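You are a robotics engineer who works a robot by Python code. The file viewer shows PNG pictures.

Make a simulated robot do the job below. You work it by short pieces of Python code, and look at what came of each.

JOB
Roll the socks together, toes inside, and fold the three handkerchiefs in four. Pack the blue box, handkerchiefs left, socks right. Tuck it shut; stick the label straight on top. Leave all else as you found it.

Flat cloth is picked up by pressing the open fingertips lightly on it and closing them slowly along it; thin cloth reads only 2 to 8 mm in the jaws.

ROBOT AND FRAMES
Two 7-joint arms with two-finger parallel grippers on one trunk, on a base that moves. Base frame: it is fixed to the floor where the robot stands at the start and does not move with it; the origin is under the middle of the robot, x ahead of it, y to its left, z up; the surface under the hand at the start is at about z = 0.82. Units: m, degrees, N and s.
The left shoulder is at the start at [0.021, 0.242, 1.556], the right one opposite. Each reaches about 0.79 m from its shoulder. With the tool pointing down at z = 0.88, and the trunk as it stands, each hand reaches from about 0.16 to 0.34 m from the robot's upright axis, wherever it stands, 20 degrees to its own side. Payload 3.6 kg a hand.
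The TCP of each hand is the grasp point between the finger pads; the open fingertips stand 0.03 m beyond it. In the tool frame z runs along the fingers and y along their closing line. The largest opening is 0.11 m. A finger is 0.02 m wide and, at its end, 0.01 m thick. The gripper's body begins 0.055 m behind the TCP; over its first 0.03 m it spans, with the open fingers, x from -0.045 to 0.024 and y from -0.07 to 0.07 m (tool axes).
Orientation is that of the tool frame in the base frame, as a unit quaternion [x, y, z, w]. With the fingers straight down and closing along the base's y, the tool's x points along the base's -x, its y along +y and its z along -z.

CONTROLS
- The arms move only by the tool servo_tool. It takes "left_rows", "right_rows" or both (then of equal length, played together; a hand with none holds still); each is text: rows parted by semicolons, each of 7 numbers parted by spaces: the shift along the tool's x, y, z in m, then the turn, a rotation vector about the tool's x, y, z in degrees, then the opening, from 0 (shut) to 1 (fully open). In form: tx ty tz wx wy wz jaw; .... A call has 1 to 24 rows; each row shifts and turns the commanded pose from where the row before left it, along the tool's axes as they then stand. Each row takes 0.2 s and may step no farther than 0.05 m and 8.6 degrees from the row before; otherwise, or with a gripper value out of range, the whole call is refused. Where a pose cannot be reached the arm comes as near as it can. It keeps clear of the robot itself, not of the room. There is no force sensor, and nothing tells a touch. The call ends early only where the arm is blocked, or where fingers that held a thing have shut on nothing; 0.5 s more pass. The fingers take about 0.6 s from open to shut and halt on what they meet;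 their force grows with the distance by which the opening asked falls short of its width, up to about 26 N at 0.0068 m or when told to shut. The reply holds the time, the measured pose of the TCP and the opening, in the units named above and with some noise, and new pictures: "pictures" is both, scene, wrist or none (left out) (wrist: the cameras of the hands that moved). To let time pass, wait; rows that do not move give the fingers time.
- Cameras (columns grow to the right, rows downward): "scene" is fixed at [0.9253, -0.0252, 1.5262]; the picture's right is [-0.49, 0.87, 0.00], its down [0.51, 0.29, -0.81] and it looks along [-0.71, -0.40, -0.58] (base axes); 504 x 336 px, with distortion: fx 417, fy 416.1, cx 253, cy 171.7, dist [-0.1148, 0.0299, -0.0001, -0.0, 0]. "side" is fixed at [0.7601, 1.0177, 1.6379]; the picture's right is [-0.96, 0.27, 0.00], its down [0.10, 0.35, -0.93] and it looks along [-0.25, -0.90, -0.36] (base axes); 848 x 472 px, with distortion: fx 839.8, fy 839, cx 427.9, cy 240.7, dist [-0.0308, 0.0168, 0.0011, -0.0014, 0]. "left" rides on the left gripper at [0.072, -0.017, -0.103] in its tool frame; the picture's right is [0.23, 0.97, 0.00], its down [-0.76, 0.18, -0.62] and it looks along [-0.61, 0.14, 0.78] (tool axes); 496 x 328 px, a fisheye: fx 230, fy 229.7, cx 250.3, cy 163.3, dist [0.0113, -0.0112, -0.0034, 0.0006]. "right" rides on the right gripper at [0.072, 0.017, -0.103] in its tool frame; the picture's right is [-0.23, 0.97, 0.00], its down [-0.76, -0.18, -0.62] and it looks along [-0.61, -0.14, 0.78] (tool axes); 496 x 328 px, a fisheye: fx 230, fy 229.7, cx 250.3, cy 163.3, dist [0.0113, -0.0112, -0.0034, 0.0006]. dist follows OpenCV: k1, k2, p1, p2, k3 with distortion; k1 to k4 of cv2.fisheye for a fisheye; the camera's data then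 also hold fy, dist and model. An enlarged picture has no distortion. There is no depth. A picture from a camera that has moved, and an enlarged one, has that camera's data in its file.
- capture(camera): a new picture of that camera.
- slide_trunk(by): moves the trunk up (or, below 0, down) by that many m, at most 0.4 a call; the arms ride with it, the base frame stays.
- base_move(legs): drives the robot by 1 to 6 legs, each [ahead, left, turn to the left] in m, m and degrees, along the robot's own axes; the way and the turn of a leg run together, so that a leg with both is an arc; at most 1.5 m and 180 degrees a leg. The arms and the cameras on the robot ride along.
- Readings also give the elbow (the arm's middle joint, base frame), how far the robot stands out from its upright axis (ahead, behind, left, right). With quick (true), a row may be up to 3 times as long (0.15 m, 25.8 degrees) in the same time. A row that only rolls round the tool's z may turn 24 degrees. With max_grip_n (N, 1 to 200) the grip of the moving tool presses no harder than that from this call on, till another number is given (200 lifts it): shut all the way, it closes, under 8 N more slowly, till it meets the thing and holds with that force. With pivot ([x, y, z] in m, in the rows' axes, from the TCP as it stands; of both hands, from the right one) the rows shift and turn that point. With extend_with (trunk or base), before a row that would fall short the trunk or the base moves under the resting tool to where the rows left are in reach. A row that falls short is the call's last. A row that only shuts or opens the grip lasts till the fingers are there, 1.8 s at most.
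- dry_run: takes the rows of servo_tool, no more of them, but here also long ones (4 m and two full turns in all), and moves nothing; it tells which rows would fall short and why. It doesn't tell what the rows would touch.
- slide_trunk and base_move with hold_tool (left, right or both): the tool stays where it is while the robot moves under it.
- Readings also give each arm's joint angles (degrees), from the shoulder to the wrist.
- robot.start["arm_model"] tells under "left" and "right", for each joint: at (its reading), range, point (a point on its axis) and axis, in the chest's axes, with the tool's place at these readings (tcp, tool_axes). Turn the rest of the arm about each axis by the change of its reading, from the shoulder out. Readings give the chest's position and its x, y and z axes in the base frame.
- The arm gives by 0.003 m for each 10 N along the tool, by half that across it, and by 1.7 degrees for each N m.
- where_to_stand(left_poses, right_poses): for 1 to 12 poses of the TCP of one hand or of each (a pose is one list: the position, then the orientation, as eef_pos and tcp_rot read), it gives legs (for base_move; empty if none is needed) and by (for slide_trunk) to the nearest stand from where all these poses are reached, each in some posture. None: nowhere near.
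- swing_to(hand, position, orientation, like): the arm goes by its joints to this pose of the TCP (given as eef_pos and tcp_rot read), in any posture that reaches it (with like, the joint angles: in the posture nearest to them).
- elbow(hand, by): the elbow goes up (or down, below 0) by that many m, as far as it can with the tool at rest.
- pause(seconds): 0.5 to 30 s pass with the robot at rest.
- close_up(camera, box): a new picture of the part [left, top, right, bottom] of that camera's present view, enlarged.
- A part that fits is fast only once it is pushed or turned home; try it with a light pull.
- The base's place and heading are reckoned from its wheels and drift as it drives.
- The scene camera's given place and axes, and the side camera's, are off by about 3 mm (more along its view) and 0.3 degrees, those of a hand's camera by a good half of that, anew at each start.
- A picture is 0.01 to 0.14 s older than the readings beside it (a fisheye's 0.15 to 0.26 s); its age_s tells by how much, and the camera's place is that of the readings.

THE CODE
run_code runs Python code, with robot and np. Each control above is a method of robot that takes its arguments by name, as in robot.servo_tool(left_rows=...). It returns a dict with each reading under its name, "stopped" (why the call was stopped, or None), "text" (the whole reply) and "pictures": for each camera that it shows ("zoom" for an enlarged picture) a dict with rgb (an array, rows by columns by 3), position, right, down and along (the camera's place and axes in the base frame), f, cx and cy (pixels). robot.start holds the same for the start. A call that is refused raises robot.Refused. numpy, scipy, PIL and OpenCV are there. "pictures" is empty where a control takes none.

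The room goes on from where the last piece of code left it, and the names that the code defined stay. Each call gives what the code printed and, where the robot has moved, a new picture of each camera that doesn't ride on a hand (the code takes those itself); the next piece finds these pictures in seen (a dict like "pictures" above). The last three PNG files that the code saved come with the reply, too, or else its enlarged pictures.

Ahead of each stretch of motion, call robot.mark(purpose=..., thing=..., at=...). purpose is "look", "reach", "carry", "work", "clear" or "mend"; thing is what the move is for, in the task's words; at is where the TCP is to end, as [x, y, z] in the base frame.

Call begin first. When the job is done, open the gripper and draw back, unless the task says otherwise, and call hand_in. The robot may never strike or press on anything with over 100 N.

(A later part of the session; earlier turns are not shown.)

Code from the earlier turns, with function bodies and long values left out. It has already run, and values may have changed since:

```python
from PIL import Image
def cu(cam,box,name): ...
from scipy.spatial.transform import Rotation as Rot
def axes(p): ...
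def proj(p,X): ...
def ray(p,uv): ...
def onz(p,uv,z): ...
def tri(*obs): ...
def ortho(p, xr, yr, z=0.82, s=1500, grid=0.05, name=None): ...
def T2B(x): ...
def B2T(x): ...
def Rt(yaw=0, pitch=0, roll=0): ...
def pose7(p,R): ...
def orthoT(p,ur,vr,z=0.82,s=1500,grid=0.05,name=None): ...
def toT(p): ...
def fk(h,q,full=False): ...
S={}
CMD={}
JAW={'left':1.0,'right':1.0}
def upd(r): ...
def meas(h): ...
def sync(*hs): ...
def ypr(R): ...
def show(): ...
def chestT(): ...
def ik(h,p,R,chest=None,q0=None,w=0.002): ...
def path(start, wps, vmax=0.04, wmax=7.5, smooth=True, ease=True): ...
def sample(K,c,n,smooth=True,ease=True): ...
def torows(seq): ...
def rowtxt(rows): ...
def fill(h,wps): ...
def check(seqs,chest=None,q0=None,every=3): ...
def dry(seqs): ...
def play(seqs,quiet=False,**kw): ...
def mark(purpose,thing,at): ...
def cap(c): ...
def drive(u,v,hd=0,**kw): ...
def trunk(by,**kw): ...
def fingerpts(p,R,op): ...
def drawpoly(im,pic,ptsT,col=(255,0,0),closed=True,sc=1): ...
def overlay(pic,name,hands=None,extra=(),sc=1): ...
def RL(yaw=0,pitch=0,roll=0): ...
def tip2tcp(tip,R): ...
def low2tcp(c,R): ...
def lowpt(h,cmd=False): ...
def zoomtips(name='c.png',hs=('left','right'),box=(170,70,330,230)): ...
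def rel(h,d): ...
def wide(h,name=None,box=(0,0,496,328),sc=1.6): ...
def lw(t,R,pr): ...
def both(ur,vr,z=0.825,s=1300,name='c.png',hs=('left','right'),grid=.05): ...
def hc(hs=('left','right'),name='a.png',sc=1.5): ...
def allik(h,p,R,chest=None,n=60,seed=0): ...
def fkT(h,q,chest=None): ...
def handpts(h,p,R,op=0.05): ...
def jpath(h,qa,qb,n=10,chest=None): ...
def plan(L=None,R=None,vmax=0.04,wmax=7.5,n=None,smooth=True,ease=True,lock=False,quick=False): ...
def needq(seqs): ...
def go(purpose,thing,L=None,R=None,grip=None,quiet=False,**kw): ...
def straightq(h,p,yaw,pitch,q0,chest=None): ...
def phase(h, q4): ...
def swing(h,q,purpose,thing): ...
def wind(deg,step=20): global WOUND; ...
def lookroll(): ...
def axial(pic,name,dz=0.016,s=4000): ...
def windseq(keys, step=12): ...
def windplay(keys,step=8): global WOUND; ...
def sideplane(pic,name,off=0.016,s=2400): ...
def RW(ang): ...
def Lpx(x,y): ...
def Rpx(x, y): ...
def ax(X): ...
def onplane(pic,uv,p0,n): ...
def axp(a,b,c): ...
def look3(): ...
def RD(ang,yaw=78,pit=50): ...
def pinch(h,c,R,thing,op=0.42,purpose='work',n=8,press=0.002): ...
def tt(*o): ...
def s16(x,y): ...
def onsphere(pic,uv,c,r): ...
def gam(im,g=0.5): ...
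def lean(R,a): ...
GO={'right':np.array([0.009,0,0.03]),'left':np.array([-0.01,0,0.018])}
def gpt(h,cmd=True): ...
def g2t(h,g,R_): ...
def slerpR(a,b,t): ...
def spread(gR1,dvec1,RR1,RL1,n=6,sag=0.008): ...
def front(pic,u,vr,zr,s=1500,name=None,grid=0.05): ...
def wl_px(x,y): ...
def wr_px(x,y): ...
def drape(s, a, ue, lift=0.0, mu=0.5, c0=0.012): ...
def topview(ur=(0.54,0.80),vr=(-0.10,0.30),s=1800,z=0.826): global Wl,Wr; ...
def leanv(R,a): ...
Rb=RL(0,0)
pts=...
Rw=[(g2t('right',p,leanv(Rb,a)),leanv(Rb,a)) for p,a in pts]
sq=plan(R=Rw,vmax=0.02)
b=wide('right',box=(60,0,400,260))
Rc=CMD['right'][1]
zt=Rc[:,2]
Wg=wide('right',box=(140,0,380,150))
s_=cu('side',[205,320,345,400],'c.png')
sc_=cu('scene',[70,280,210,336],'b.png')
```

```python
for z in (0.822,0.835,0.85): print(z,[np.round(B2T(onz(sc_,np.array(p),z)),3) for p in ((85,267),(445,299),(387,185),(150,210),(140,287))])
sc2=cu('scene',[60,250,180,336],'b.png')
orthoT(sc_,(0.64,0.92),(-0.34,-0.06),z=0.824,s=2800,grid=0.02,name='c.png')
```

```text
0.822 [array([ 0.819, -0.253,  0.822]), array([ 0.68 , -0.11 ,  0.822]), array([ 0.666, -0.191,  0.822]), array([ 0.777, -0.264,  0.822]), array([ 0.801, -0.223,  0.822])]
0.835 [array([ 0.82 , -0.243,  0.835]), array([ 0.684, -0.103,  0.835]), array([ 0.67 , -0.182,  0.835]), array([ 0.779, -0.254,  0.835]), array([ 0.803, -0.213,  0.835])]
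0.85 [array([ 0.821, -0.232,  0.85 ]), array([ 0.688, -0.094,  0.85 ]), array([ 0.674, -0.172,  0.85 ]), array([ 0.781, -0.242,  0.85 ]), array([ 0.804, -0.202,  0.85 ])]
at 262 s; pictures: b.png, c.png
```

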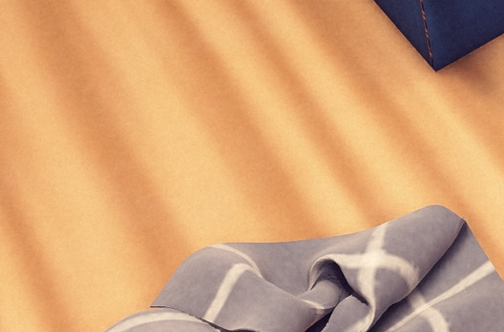

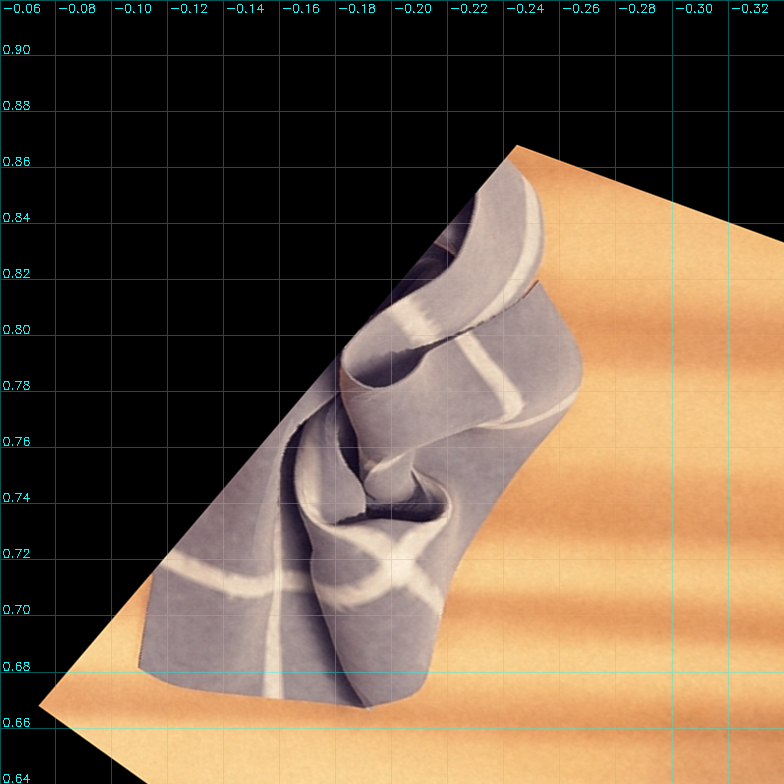

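```python
Rp=Rt(-41,40);c=np.array([0.703,-0.139,0.8245])
Rm=slerpR(CMD['left'][1],Rp,0.55)
Lw=[(low2tcp([0.705,0.12,0.925],Rm),Rm,0.42),(low2tcp(c+[-0.003,0.05,0.05],Rp),Rp,0.42),(low2tcp(c+[0,0.002,0.012],Rp),Rp,0.42),(low2tcp(c,Rp),Rp,0.42)]
Rr=RL(25,20)
Rw=[(g2t('right',[0.555,-0.17,1.04],RL(12,17)),RL(12,17),0.42),(g2t('right',[0.565,-0.19,1.09],Rr),Rr,0.42)]
sq=plan(L=Lw,R=Rw,vmax=0.04);check(sq,every=5)
for h in sq: 
    P=np.vstack([handpts(h,p,R_) for p,R_,j in sq[h]]);print(h,P.min(0),P.max(0))
print(np.round(handpts('left',*sq['left'][-1][:2])[16:24],3))
```

```text
left 0 [0.7  0.33 0.98] [  64.   44.  -49.   93.  110. -112.  -24.] 0.0001 [0.44 0.53 1.09]
left 5 [0.699 0.16  0.961] [ 61.  26. -54.  98.  88. -98.  11.] 0.0 [0.47 0.45 1.05]
left 10 [ 0.692 -0.027  0.923] [ 57.  -1. -61.  82.  55. -84.  41.] 0.0 [0.47 0.3  1.01]
left 14 [ 0.694 -0.131  0.853] [ 60. -20. -72.  47.  41. -58.  45.] 0.0002 [0.45 0.2  1.04]
left worst 0.0002
right 0 [ 0.542 -0.13   0.979] [  85.   59.  -85.  137.  100. -106.  -69.] 0.0 [ 0.4  -0.41  1.16]
right 5 [ 0.544 -0.156  1.035] [  91.   66.  -80.  138.  111. -106.  -82.] 0.0 [ 0.37 -0.43  1.19]
right 10 [ 0.549 -0.181  1.088] [  96.   72.  -74.  136.  122. -107.  -99.] 0.0 [ 0.35 -0.44  1.21]
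right 14 [ 0.556 -0.194  1.118] [  98.   74.  -70.  132.  127. -107. -113.] 0.0001 [ 0.33 -0.45  1.21]
right worst 0.0002
left [ 0.5456 -0.175   0.8239] [0.7657 0.4647 1.1748]
right [ 0.4484 -0.2825  0.9474] [ 0.6283 -0.06    1.3121]
[[ 0.571 -0.073  0.915]
 [ 0.591 -0.09   0.884]
 [ 0.597 -0.043  0.915]
 [ 0.617 -0.06   0.884]
 [ 0.548 -0.053  0.889]
 [ 0.567 -0.07   0.859]
 [ 0.574 -0.023  0.889]
 [ 0.594 -0.04   0.859]]
at 262 s; pictures: none, as the robot has not moved
```

```python
go('reach','grey handkerchief',L=Lw,R=Rw,vmax=0.04)
print(lowpt('left'))
a=wide('left',box=(130,20,370,220))
Image.fromarray(gam(a['rgb'],.8)).resize((800,800),Image.LANCZOS).save('a.png')
orthoT(a,(0.66,0.78),(-0.20,-0.08),z=0.825,s=5000,grid=0.01,name='b.png')
```

```text
t 266.2 stopped None base [0.1557 0.087 ] -0.5 chest z 1.206
  left [ 0.6923 -0.1306  0.8538] [-41.1  39.9  -0.1] open 0.0461 err mm [-1.3  0.3  0.5] 0.1 q [57.0, -21.0, -66.2, 47.8, 36.8, -60.4, 42.4] elb [0.45 0.19 1.03]
  right [ 0.5547 -0.1939  1.1173] [ 24.4  20.3 179.5] open 0.0466 err mm [-1.   0.4 -0.9] 0.4 q [96.9, 74.3, -68.7, 132.6, 126.9, -107.4, -112.2] elb [ 0.33 -0.45  1.21]
[ 0.7016 -0.1387  0.825 ]
at 266 s; pictures: scene, side, a.png, b.png
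```

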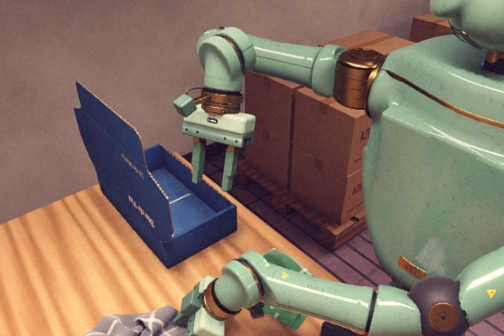

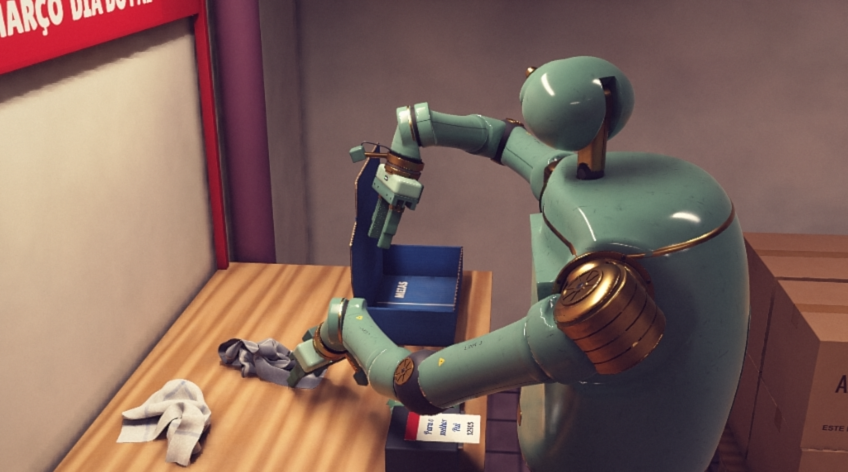

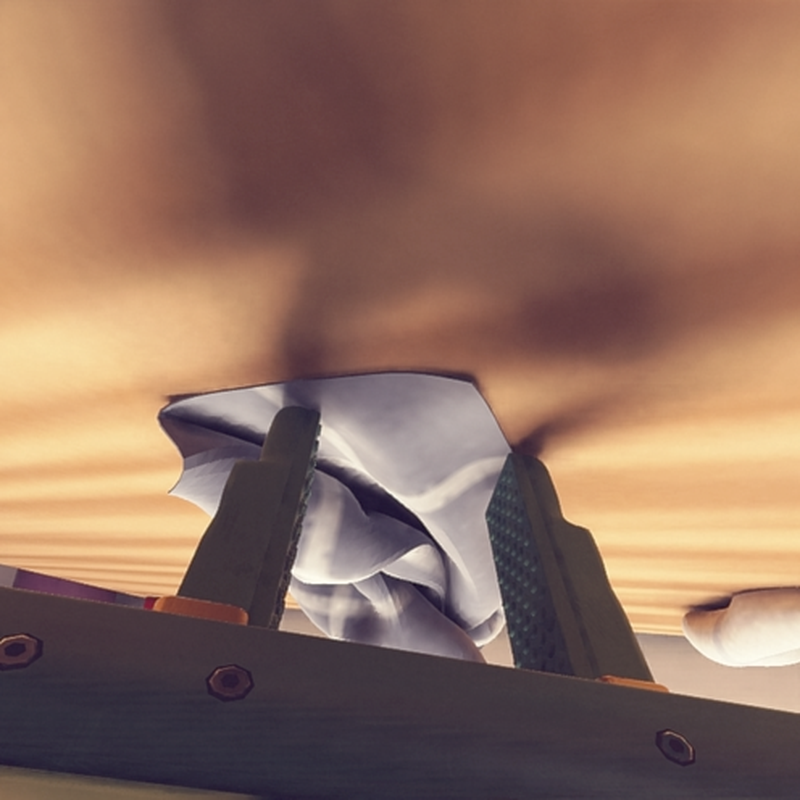

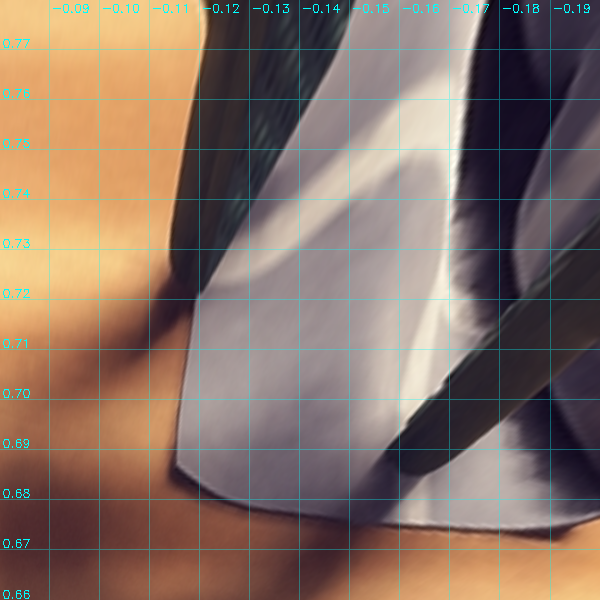

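```python
go('reach','grey handkerchief',L=[(rel('left',[0.001,-0.003,0.002]),None),(rel('left',[0.001,-0.0055,0.0015]),None),(rel('left',[0.001,-0.0055,-0.0018]),None)],n=3,ease=False,quiet=True)
dz=meas('left')[0][2]-CMD['left'][0][2];print(dz,lowpt('left'))
ex=0.002-dz if dz>0.0005 else 0.002
go('work','grey handkerchief',L=[(rel('left',[0,0,-ex]),None,0.39),(None,None,0.26),(None,None,0.13),(None,None,0.0)],n=8,ease=False)
a=wide('left',box=(130,20,370,220))
Image.fromarray(gam(a['rgb'],.8)).resize((800,800),Image.LANCZOS).save('a.png')
```

```text
0.0023335782192516197 [ 0.7032 -0.1443  0.8251]
t 276.3 stopped None base [0.1557 0.087 ] -0.5 chest z 1.2059
  left [ 0.6932 -0.1368  0.8538] [-41.3  40.2   0.1] open 0.0021 err mm [-1.5 -0.4  2. ] 0.4 q [57.5, -22.5, -66.2, 45.3, 36.4, -59.0, 41.6] elb [0.45 0.19 1.03]
  right [ 0.5547 -0.1941  1.1171] [ 24.4  20.3 179.5] open 0.0466 err mm [-1.   0.3 -1.1] 0.4 q [96.9, 74.3, -68.7, 132.6, 126.9, -107.4, -112.3] elb [ 0.33 -0.45  1.21]
at 276 s; pictures: scene, side, a.png
```

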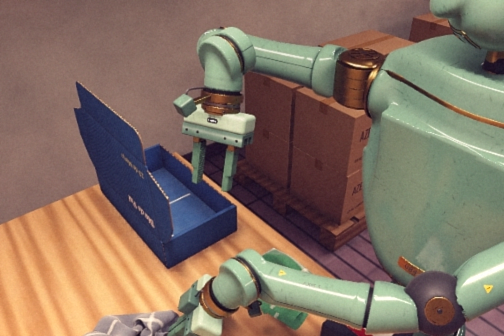

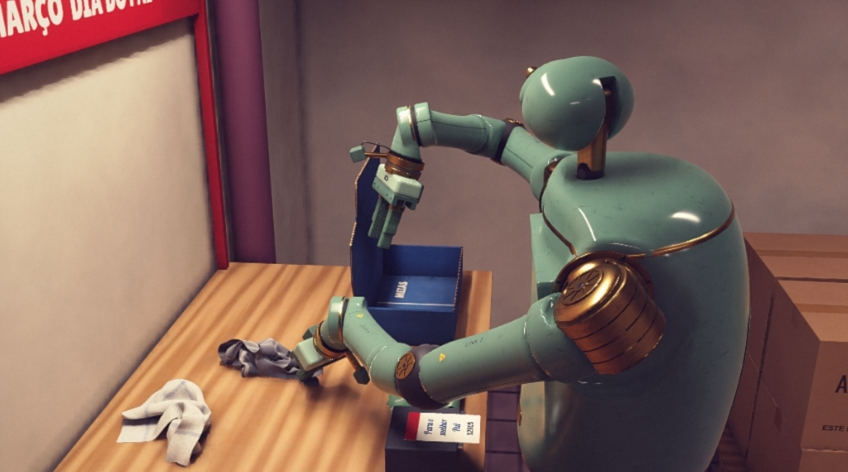

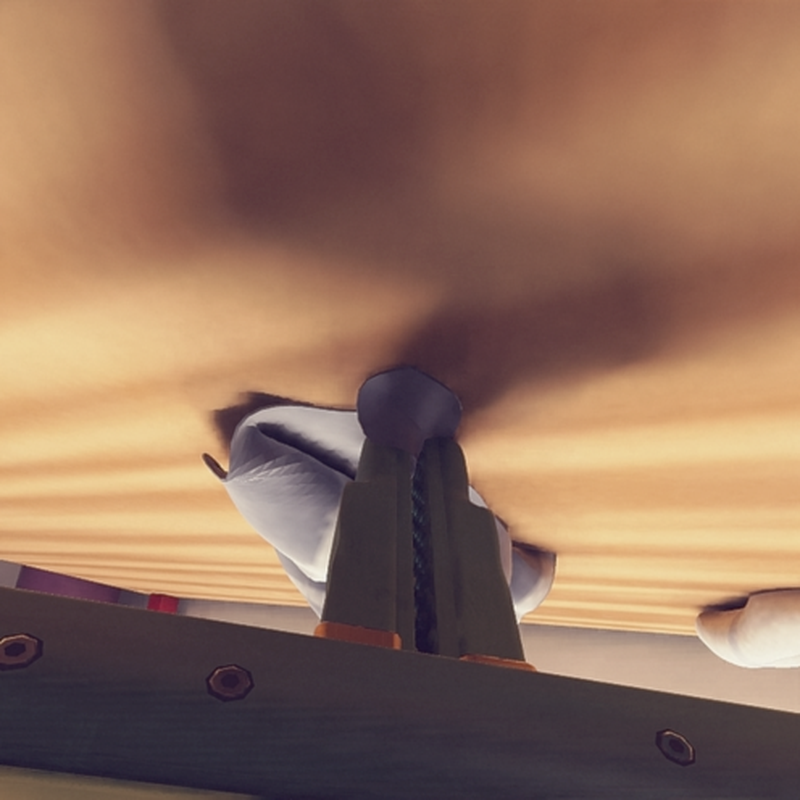

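```python
GO['left']=np.array([0.009,0,0.03]);g0=gpt('left')
Ra=Rt(-45,36);Rb=Rt(-55,28)
Lw=[(g2t('left',g0+[0,0.015,0.014],Rp),Rp),(g2t('left',[0.695,-0.02,0.845],Ra),Ra),(g2t('left',[0.685,0.14,0.845],Rb),Rb)]
Rr=RL(30,22)
Rw=[(rel('right',[0.003,0.003,0]),None),(g2t('right',[0.59,-0.175,1.05],Rr),Rr),(g2t('right',[0.65,-0.14,0.96],Rr),Rr)]
sq=plan(L=Lw,R=Rw,vmax=0.025,lock=True);check(sq,every=7)
for h in sq: 
    P=np.vstack([handpts(h,p,R_) for p,R_,j in sq[h]]);print(h,P.min(0),P.max(0))
P=np.vstack([handpts('right',p,R_) for p,R_,j in sq['right']]);m=(abs(P[:,0]-0.62)<0.04)&(P[:,2]<1.1);print(P[m][:,1].min())
go('work','grey handkerchief',L=Lw,R=Rw,vmax=0.025,lock=True)
b=wide('right',box=(60,0,400,260))
Image.fromarray(gam(b['rgb'],.9)).resize((800,800),Image.LANCZOS).save('a.png')
orthoT(b,(0.56,0.88),(-0.18,0.2),z=0.828,s=2400,grid=0.02,name='b.png')
s_=cu('side',[200,340,400,472],'c.png')
```

```text
left 0 [ 0.695 -0.136  0.852] [ 65. -21. -82.  44.  48. -54.  49.] 0.0002 [0.46 0.19 1.06]
left 7 [0.686 0.013 0.875] [ 66.  10. -79.  84.  62. -70.  48.] 0.0 [0.49 0.36 1.04]
left 13 [0.681 0.145 0.876] [ 68.  30. -79.  95.  80. -71.  29.] 0.0 [0.48 0.46 1.07]
left worst 0.0002
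right 0 [ 0.556 -0.194  1.118] [  97.   74.  -69.  132.  127. -108. -112.] 0.0001 [ 0.33 -0.45  1.21]
right 7 [ 0.587 -0.177  1.066] [  87.   70.  -70.  129.  113.  -97. -123.] 0.0 [ 0.35 -0.44  1.19]
right 13 [ 0.64  -0.146  0.988] [  78.   59.  -74.  118.   97.  -88. -126.] 0.0 [ 0.4  -0.41  1.15]
right worst 0.0001
left [ 0.549  -0.1805  0.8224] [0.7379 0.2695 1.0646]
right [ 0.4563 -0.2825  0.9563] [ 0.7095 -0.0842  1.3121]
-0.25445042552469777
t 279.9 stopped None base [0.1557 0.087 ] -0.5 chest z 1.2063
  left [0.6807 0.1455 0.8756] [-55.3  28.2  -0.7] open 0.0021 err mm [-0.8  0.5 -0.1] 0.5 q [51.9, 24.7, -56.4, 95.1, 75.6, -86.9, 24.8] elb [0.44 0.44 1.01]
  right [ 0.6404 -0.1452  0.987 ] [ 29.3  22.1 179.6] open 0.0466 err mm [ 0.1  0.4 -0.8] 0.4 q [78.5, 59.2, -74.9, 118.3, 96.1, -87.9, -125.6] elb [ 0.4  -0.41  1.15]
at 280 s; pictures: scene, side, a.png, b.png, c.png
```

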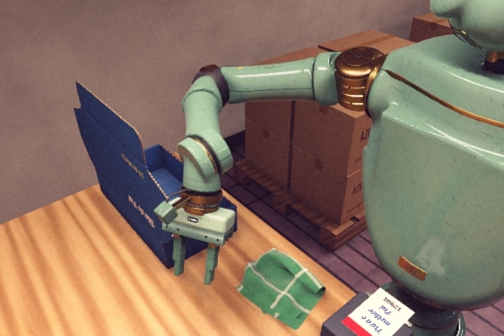

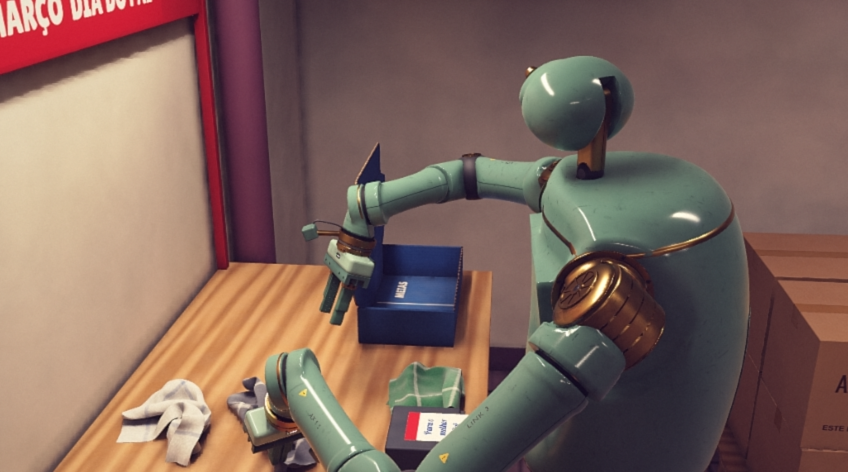

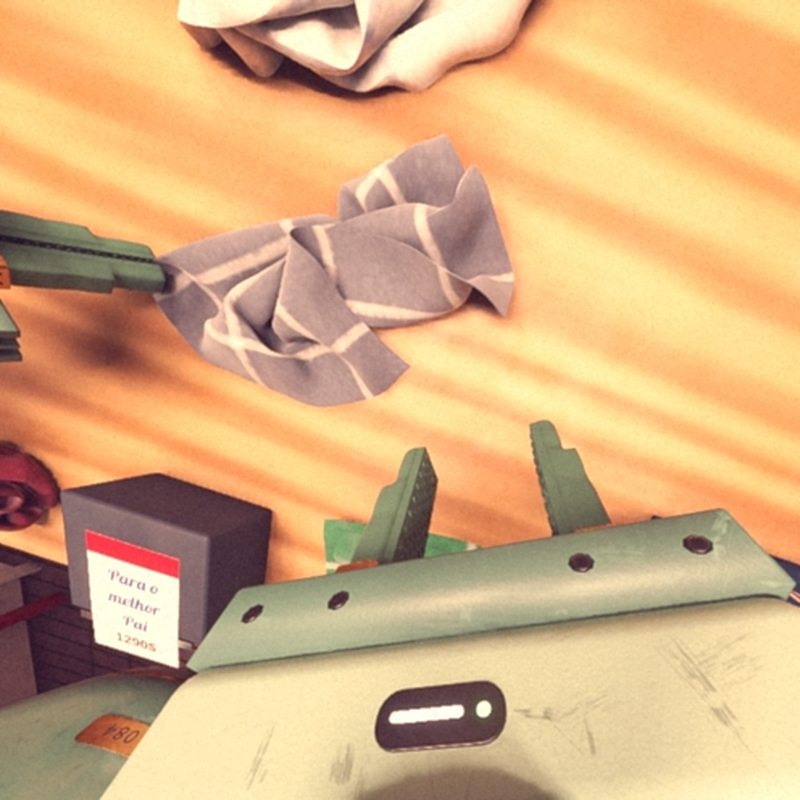

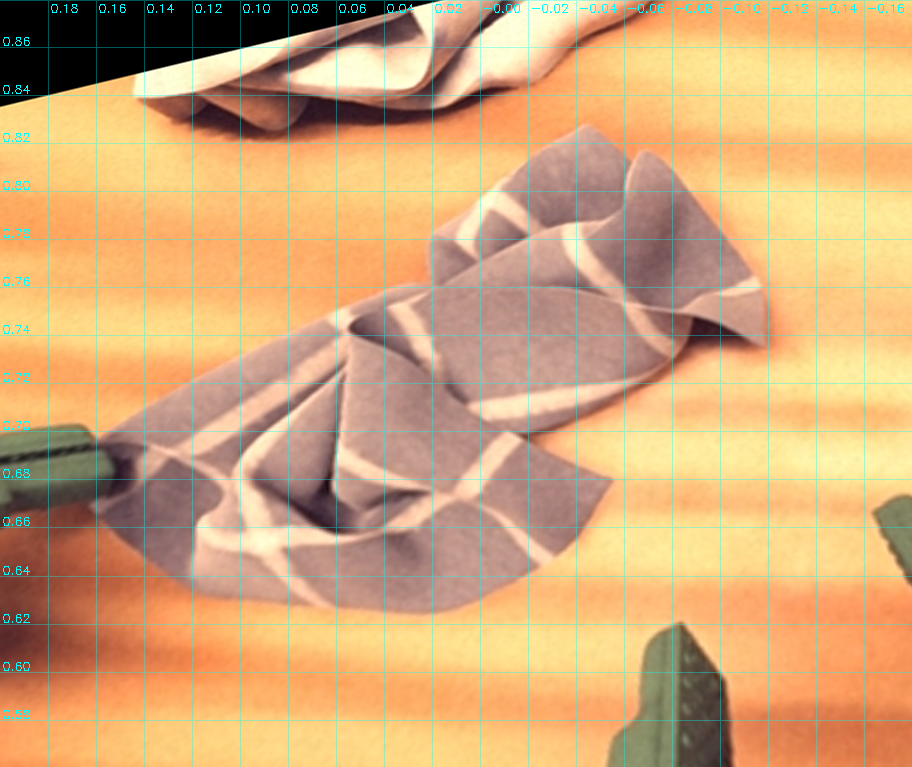

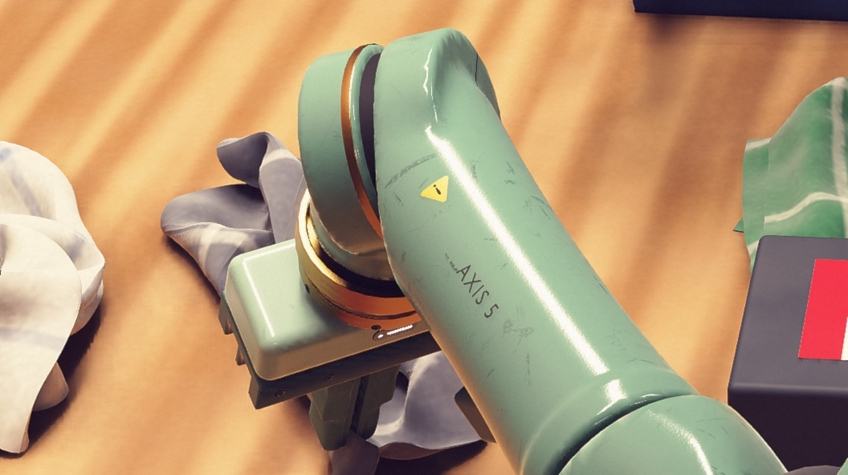

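```python
GO['right']=np.array([0,0,0.03]);Rg=RL(13,3);c=np.array([0.669,-0.022,0.8245])
Rm=slerpR(CMD['right'][1],Rg,0.6)
go('reach','grey handkerchief',R=[(g2t('right',[0.663,-0.06,0.905],Rm),Rm,0.42),(g2t('right',c+[0,-0.002,0.03],Rg),Rg,0.42),(g2t('right',c+[0,0,0.008],Rg),Rg,0.42),(g2t('right',c,Rg),Rg,0.42)],vmax=0.028)
print(gpt('right',False))
b=wide('right',box=(130,40,370,220))
Image.fromarray(gam(b['rgb'],.9)).resize((800,800),Image.LANCZOS).save('a.png')
orthoT(b,(0.62,0.74),(-0.08,0.04),z=0.825,s=5000,grid=0.01,name='b.png')
```

```text
t 282.0 stopped None base [0.1557 0.087 ] -0.5 chest z 1.2065
  left [0.6806 0.1455 0.8758] [-55.3  28.2  -0.7] open 0.0021 err mm [-0.9  0.5  0.1] 0.5 q [51.9, 24.7, -56.4, 95.1, 75.6, -86.9, 24.8] elb [0.44 0.44 1.01]
  right [ 0.6687 -0.022   0.8546] [ 11.9   3.  179.3] open 0.0465 err mm [1.2 0.3 0.1] 0.3 q [75.1, 24.9, -86.7, 85.2, 97.1, -96.2, -102.5] elb [ 0.5  -0.26  1.09]
[ 0.6702 -0.0217  0.8246]
at 282 s; pictures: scene, side, a.png, b.png
```

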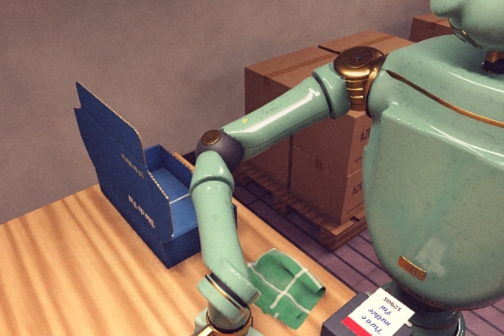

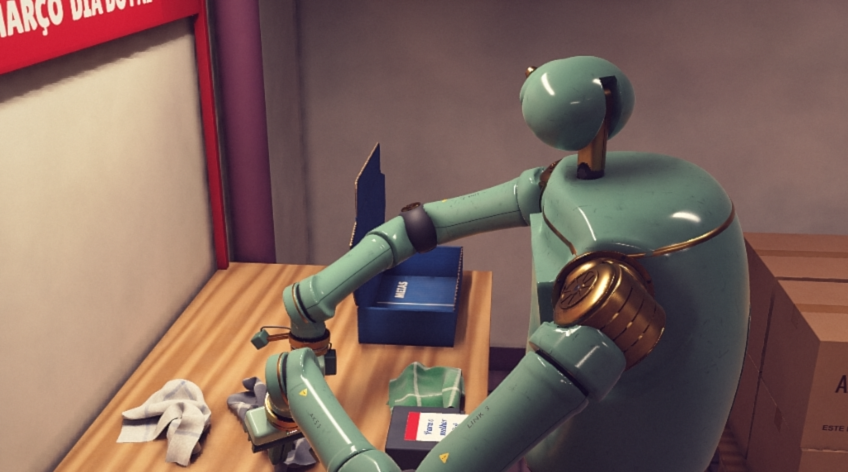

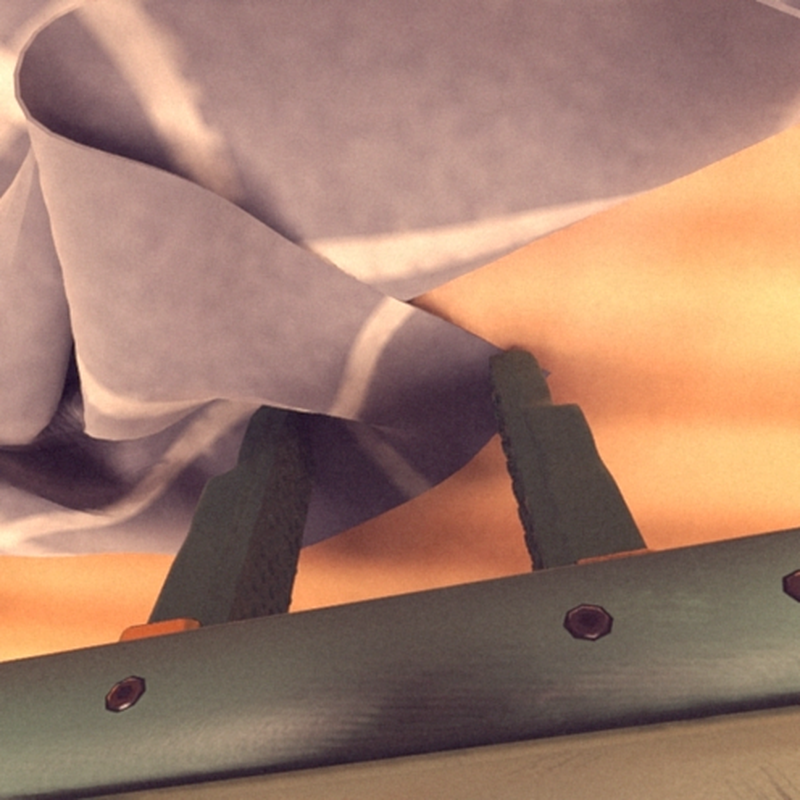

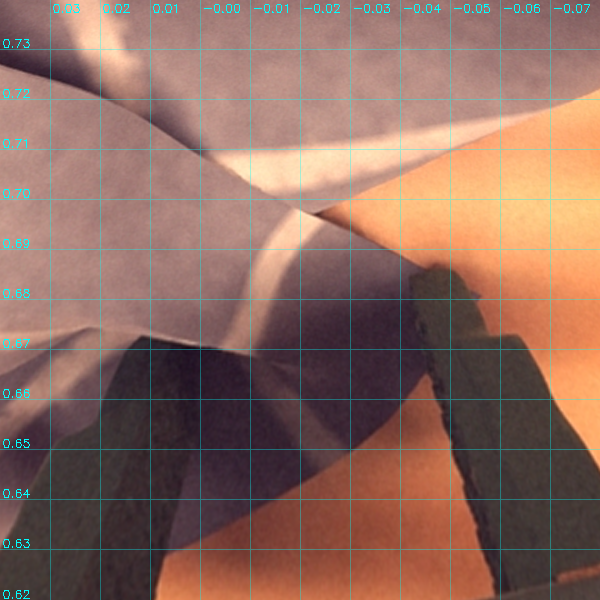

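```python
go('work','grey handkerchief',R=[(rel('right',[0,0,-0.002]),None,0.42),(None,None,0.39),(None,None,0.26),(None,None,0.13),(None,None,0.0)],n=9,ease=False)
b=wide('right',box=(130,40,370,220))
Image.fromarray(gam(b['rgb'],.9)).resize((800,800),Image.LANCZOS).save('a.png')
```

```text
t 285.4 stopped None base [0.1557 0.087 ] -0.5 chest z 1.2064
  left [0.6803 0.1457 0.8759] [-55.3  28.2  -0.7] open 0.0021 err mm [-1.2  0.6  0.2] 0.5 q [51.9, 24.7, -56.4, 95.1, 75.6, -86.9, 24.8] elb [0.44 0.44 1.01]
  right [ 0.6691 -0.0215  0.8548] [  18.3    3.4 -174.5] open 0.0021 err mm [1.7 0.8 2.3] 0.6 q [74.9, 25.0, -86.4, 85.3, 96.7, -95.8, -102.9] elb [ 0.5  -0.26  1.09]
at 285 s; pictures: scene, side, a.png
```

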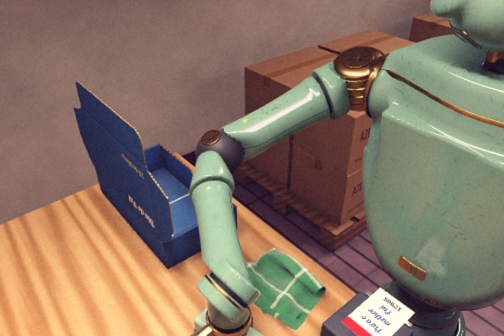

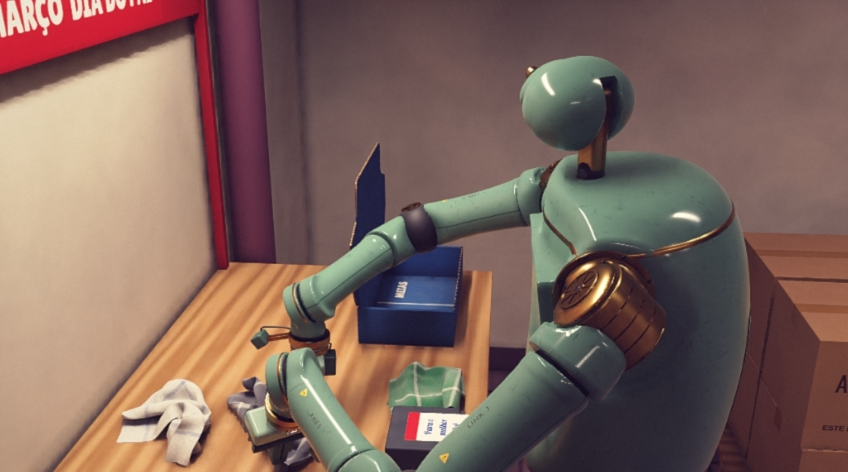

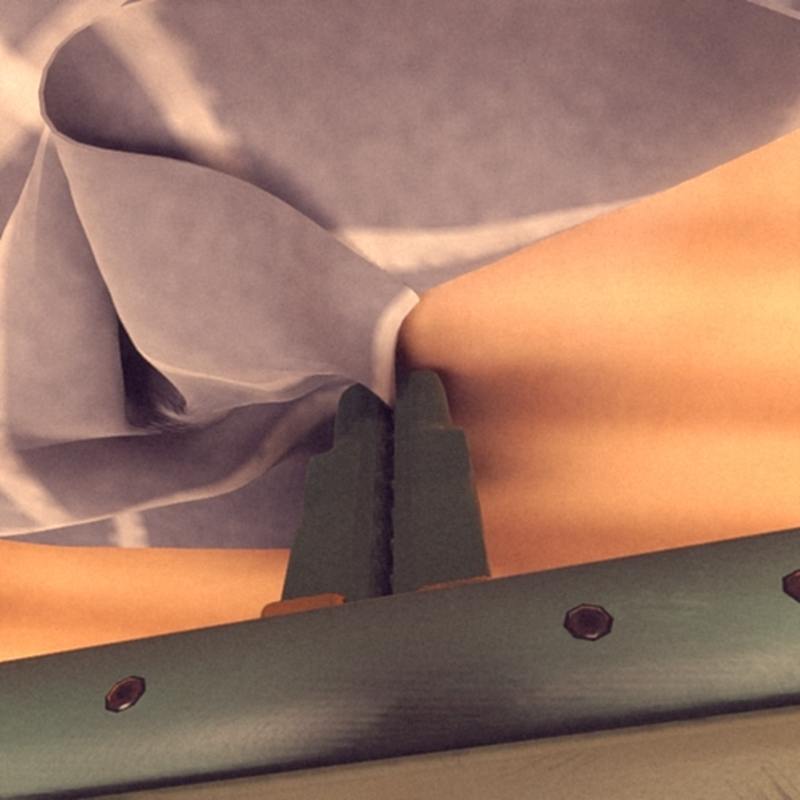

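```python
def tilt(R,a,b): return Rot.from_rotvec([b,-a,0],degrees=True).as_matrix()@R   # tip fingers toward +u by a, +v by b
def pair(c,th,d,dz=0):
    e=np.array([np.sin(np.radians(th)),np.cos(np.radians(th)),0]);c=np.array(c,float)
    return c+e*d/2+[0,0,dz/2],c-e*d/2-[0,0,dz/2]
K=[([0.677,0.062,0.875],6,0.168,0.01,-55,(16,-22),8,(5,3)),
   ([0.68,0.085,0.97],14,0.185,0.01,-60,(24,-18),-25,(14,12)),
   ([0.68,0.125,1.065],35,0.196,0.01,-80,(32,-14),-65,(18,20)),
   ([0.68,0.165,1.10],65,0.198,0.01,-110,(38,-8),-103,(16,25)),
   ([0.68,0.19,1.105],90,0.198,0.01,-135,(40,-4),-128,(12,28))]
Lw=[];Rw=[]
for c,th,d,dz,yl,tl,yr,tr in K:
    gl,gr=pair(c,th,d,dz);Ra=tilt(Rt(yl),*tl);Rb=tilt(RL(yr),*tr)
    Lw.append((g2t('left',gl,Ra),Ra));Rw.append((g2t('right',gr,Rb),Rb))
sq=plan(L=Lw,R=Rw,vmax=0.026,lock=True);print(len(sq['left']));check(sq,every=4)
def armpts(h,q,chest=None):
    cp,cR=chest if chest is not None else chestT()
    pp,RR,pts,axs=fk(h,q,True);P=cp+pts@cR.T;tcp=cp+cR@pp;z=(cR@RR)[:,2]
    seg=lambda a,b,n:np.linspace(a,b,n)
    return np.vstack([seg(P[3],P[5],10),seg(P[5],tcp-0.13*z,4)]),tcp,cR@RR
def gap(sq,chest=None,q0=None):
    q={h:(None if q0 is None else q0[h]) for h in sq};out=[]
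    n=max(len(s) for s in sq.values())
    for i in range(n):
        A={};H={}
        for h in('left','right'):
            if h in sq:
                p,R_,j=sq[h][min(i,len(sq[h])-1)];q[h],e,el=ik(h,p,R_,chest,q[h]);qq=q[h]
            else: p,R_=CMD[h];j=JAW[h];qq=S[h+'_joint angles']
            A[h]=armpts(h,qq,chest)[0];H[h]=handpts(h,p,R_,j*0.11)
        D=lambda X,Y:np.linalg.norm(X[:,None]-Y[None],axis=2).min()
        out.append([D(A['left'],A['right'])-0.1,min(D(A['left'],H['right']),D(A['right'],H['left']))-0.05,D(H['left'],H['right'])])
    out=np.array(out);print('gaps arm-arm, arm-hand, hand-hand',out.min(0).round(3),out.argmin(0));return out
gap(sq);
```

```text
23
left 0 [0.681 0.145 0.876] [ 52.  24. -57.  95.  76. -87.  24.] 0.0 [0.44 0.44 1.01]
left 4 [0.685 0.158 0.944] [ 59.  27. -56. 102.  82. -97.  32.] 0.0 [0.46 0.45 1.04]
left 8 [0.697 0.182 1.022] [  68.   30.  -55.  107.   88. -105.   32.] 0.0 [0.48 0.47 1.08]
left 12 [0.718 0.203 1.091] [  76.   31.  -54.  106.   92. -111.   19.] 0.0 [0.49 0.47 1.12]
left 16 [0.741 0.203 1.122] [  81.   28.  -55.  102.   90. -115.   -2.] 0.0 [0.51 0.46 1.14]
left 20 [0.753 0.195 1.129] [  83.   25.  -57.  100.   86. -116.  -27.] 0.0 [0.51 0.44 1.15]
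left 22 [0.755 0.185 1.129] [  84.   24.  -59.   99.   84. -117.  -36.] 0.0002 [0.52 0.43 1.15]
left worst 0.0002
right 0 [ 0.667 -0.022  0.852] [  75.   25.  -87.   85.   97.  -96. -103.] 0.0 [ 0.49 -0.26  1.09]
right 4 [ 0.662 -0.021  0.935] [ 82.  32. -84.  98. 102. -97. -81.] 0.0 [ 0.49 -0.29  1.13]
right 8 [ 0.646 -0.006  1.011] [ 88.  36. -81. 110. 102. -94. -47.] 0.0 [ 0.49 -0.32  1.16]
right 12 [0.619 0.028 1.08 ] [ 97.  35. -80. 117. 107. -92. -10.] 0.0 [ 0.49 -0.31  1.21]
right 16 [0.592 0.08  1.113] [103.  29. -82. 117. 110. -88.  25.] 0.0 [ 0.51 -0.28  1.24]
right 20 [0.577 0.147 1.125] [107.  18. -84. 111. 110. -83.  57.] 0.0 [ 0.52 -0.22  1.26]
right 22 [0.575 0.176 1.126] [107.  14. -84. 107. 110. -80.  67.] 0.0002 [ 0.53 -0.2   1.26]
right worst 0.0002
gaps arm-arm, arm-hand, hand-hand [0.023 0.024 0.03 ] [22 22 22]
at 285 s; pictures: none, as the robot has not moved
```

```python
K=[([0.677,0.062,0.875],6,0.168,0.01,-55,(16,-22),8,(5,3)),
   ([0.68,0.085,0.97],14,0.185,0.01,-60,(22,-20),-25,(14,12)),
   ([0.68,0.125,1.065],35,0.196,0.01,-80,(26,-20),-65,(18,20)),
   ([0.68,0.165,1.10],65,0.198,0.01,-110,(28,-20),-103,(18,27)),
   ([0.68,0.19,1.105],90,0.198,0.01,-135,(28,-20),-128,(16,30))]
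Lw=[];Rw=[]
for c,th,d,dz,yl,tl,yr,tr in K:
    gl,gr=pair(c,th,d,dz);Ra=tilt(Rt(yl),*tl);Rb=tilt(RL(yr),*tr)
    Lw.append((g2t('left',gl,Ra),Ra));Rw.append((g2t('right',gr,Rb),Rb))
sq=plan(L=Lw,R=Rw,vmax=0.026,lock=True);print(len(sq['left']));check(sq,every=11);G=gap(sq)
assert G.min()>0.035
go('work','grey handkerchief',L=Lw,R=Rw,vmax=0.026,lock=True)
a=wide('left');b=wide('right')
Image.fromarray(np.hstack([gam(a['rgb'][::-1,::-1],.75),gam(b['rgb'][::-1,::-1],.75)])).resize((1600,800),Image.LANCZOS).save('a.png')
cu('side',[130,250,430,472],'b.png');
```

```text
23
left 0 [0.681 0.145 0.876] [ 52.  24. -57.  95.  76. -87.  24.] 0.0 [0.44 0.44 1.01]
left 11 [0.715 0.202 1.078] [  74.   32.  -51.  103.   97. -108.   18.] 0.0 [0.49 0.48 1.11]
left 22 [0.759 0.193 1.134] [  80.   24.  -47.   91.   97. -112.  -47.] 0.0002 [0.51 0.44 1.13]
left worst 0.0002
right 0 [ 0.667 -0.022  0.852] [  75.   25.  -87.   85.   97.  -96. -103.] 0.0 [ 0.49 -0.26  1.09]
right 11 [0.626 0.018 1.066] [ 95.  36. -80. 115. 107. -93. -20.] 0.0 [ 0.49 -0.31  1.2 ]
right 22 [0.573 0.175 1.125] [106.  15. -84. 111. 103. -80.  70.] 0.0 [ 0.53 -0.21  1.25]
right worst 0.0
gaps arm-arm, arm-hand, hand-hand [0.102 0.081 0.072] [22 22  0]
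t 290.3 stopped None base [0.1557 0.087 ] -0.5 chest z 1.2069
  left [0.7589 0.1941 1.1341] [-35.6  34.2  99.5] open 0.002 err mm [-0.2  0.7  0.2] 0.2 q [80.3, 25.0, -47.5, 91.7, 97.6, -111.6, -46.6] elb [0.51 0.44 1.14]
  right [0.5735 0.176  1.1235] [61.3 34.2  9.4] open 0.0022 err mm [ 0.4  0.8 -1.4] 0.4 q [105.6, 14.8, -83.7, 111.2, 102.2, -79.7, 71.1] elb [ 0.53 -0.21  1.25]
at 293 s; pictures: scene, side, a.png, b.png
```

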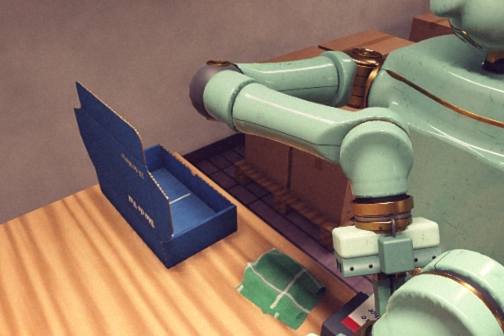

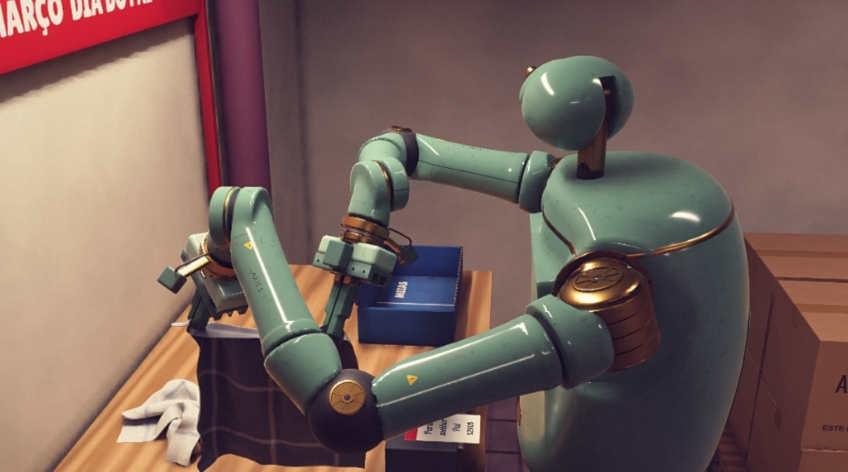

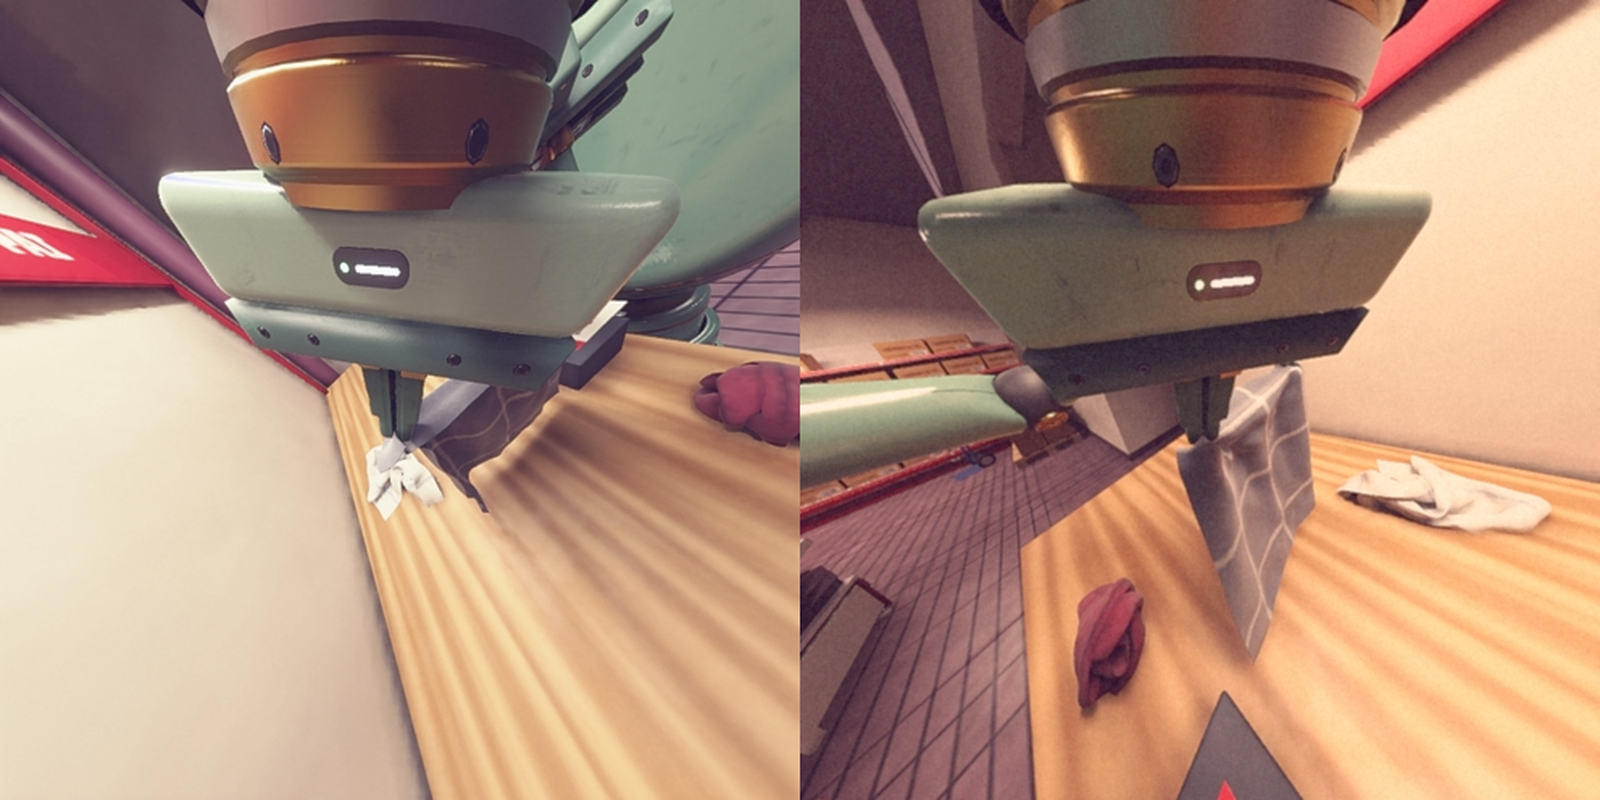

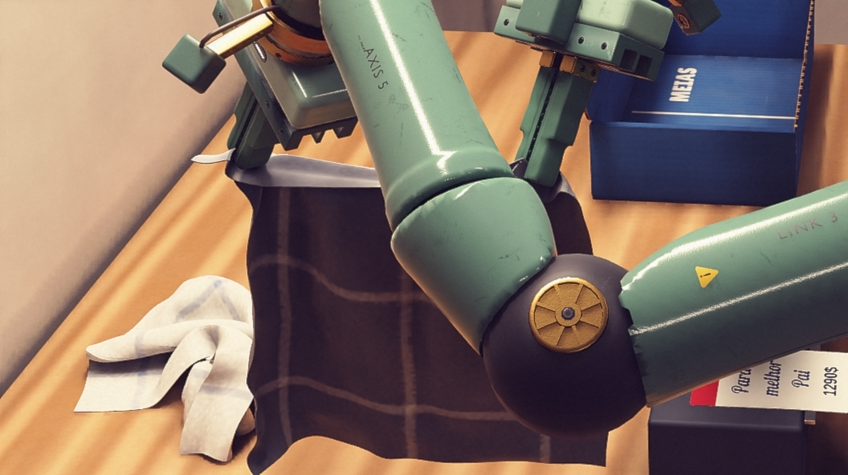

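```python
s_=cu('side',[150,290,400,472],'b.png')
print(s_['rgb'].shape)
Image.fromarray(gam(s_['rgb'],.6)).save('b.png')
f_=front if False else None
```

```text
(475, 848, 3)
at 293 s; pictures: b.png
```

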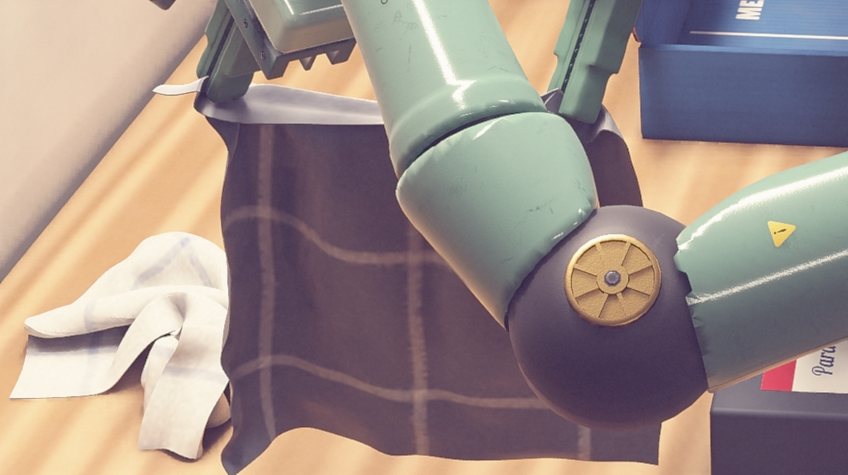

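```python
for p in ((658,463),(420,457),(300,428),(225,470),(230,95),(590,120)):
    print(p,[np.round(onplane(s_,np.array(p),[0,vv,0],np.array([0,1.,0])),3) for vv in (0.15,0.18,0.21)])
mark('work','grey handkerchief',[0.76,0.36,1.134]);drive(0.156,0.255)
print(gpt('left'),gpt('right'))
```

```text
(658, 463) [array([0.543, 0.15 , 0.846]), array([0.538, 0.18 , 0.868]), array([0.533, 0.21 , 0.891])]
(420, 457) [array([0.686, 0.15 , 0.843]), array([0.677, 0.18 , 0.865]), array([0.668, 0.21 , 0.887])]
(300, 428) [array([0.758, 0.15 , 0.859]), array([0.747, 0.18 , 0.881]), array([0.736, 0.21 , 0.903])]
(225, 470) [array([0.807, 0.15 , 0.827]), array([0.794, 0.18 , 0.849]), array([0.782, 0.21 , 0.872])]
(230, 95) [array([0.778, 0.15 , 1.08 ]), array([0.767, 0.18 , 1.096]), array([0.755, 0.21 , 1.111])]
(590, 120) [array([0.575, 0.15 , 1.072]), array([0.569, 0.18 , 1.088]), array([0.563, 0.21 , 1.104])]
t 294.2 stopped None base [0.1557 0.2544] 0.2 chest z 1.2069
  left [0.7575 0.3643 1.1341] [-35.3  34.2  99.2] open 0.002 err mm [0. 0. 0.] 0.0 q [80.3, 25.0, -47.5, 91.7, 97.6, -111.6, -46.5] elb [0.51 0.61 1.14]
  right [0.5723 0.3446 1.1234] [61.8 34.2  9.4] open 0.0022 err mm [0. 0. 0.] 0.0 q [105.6, 14.8, -83.7, 111.3, 102.2, -79.7, 71.0] elb [ 0.53 -0.04  1.25]
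[0.7773 0.3612 1.1101] [0.5803 0.3595 1.0986]
at 295 s; pictures: scene, side
```

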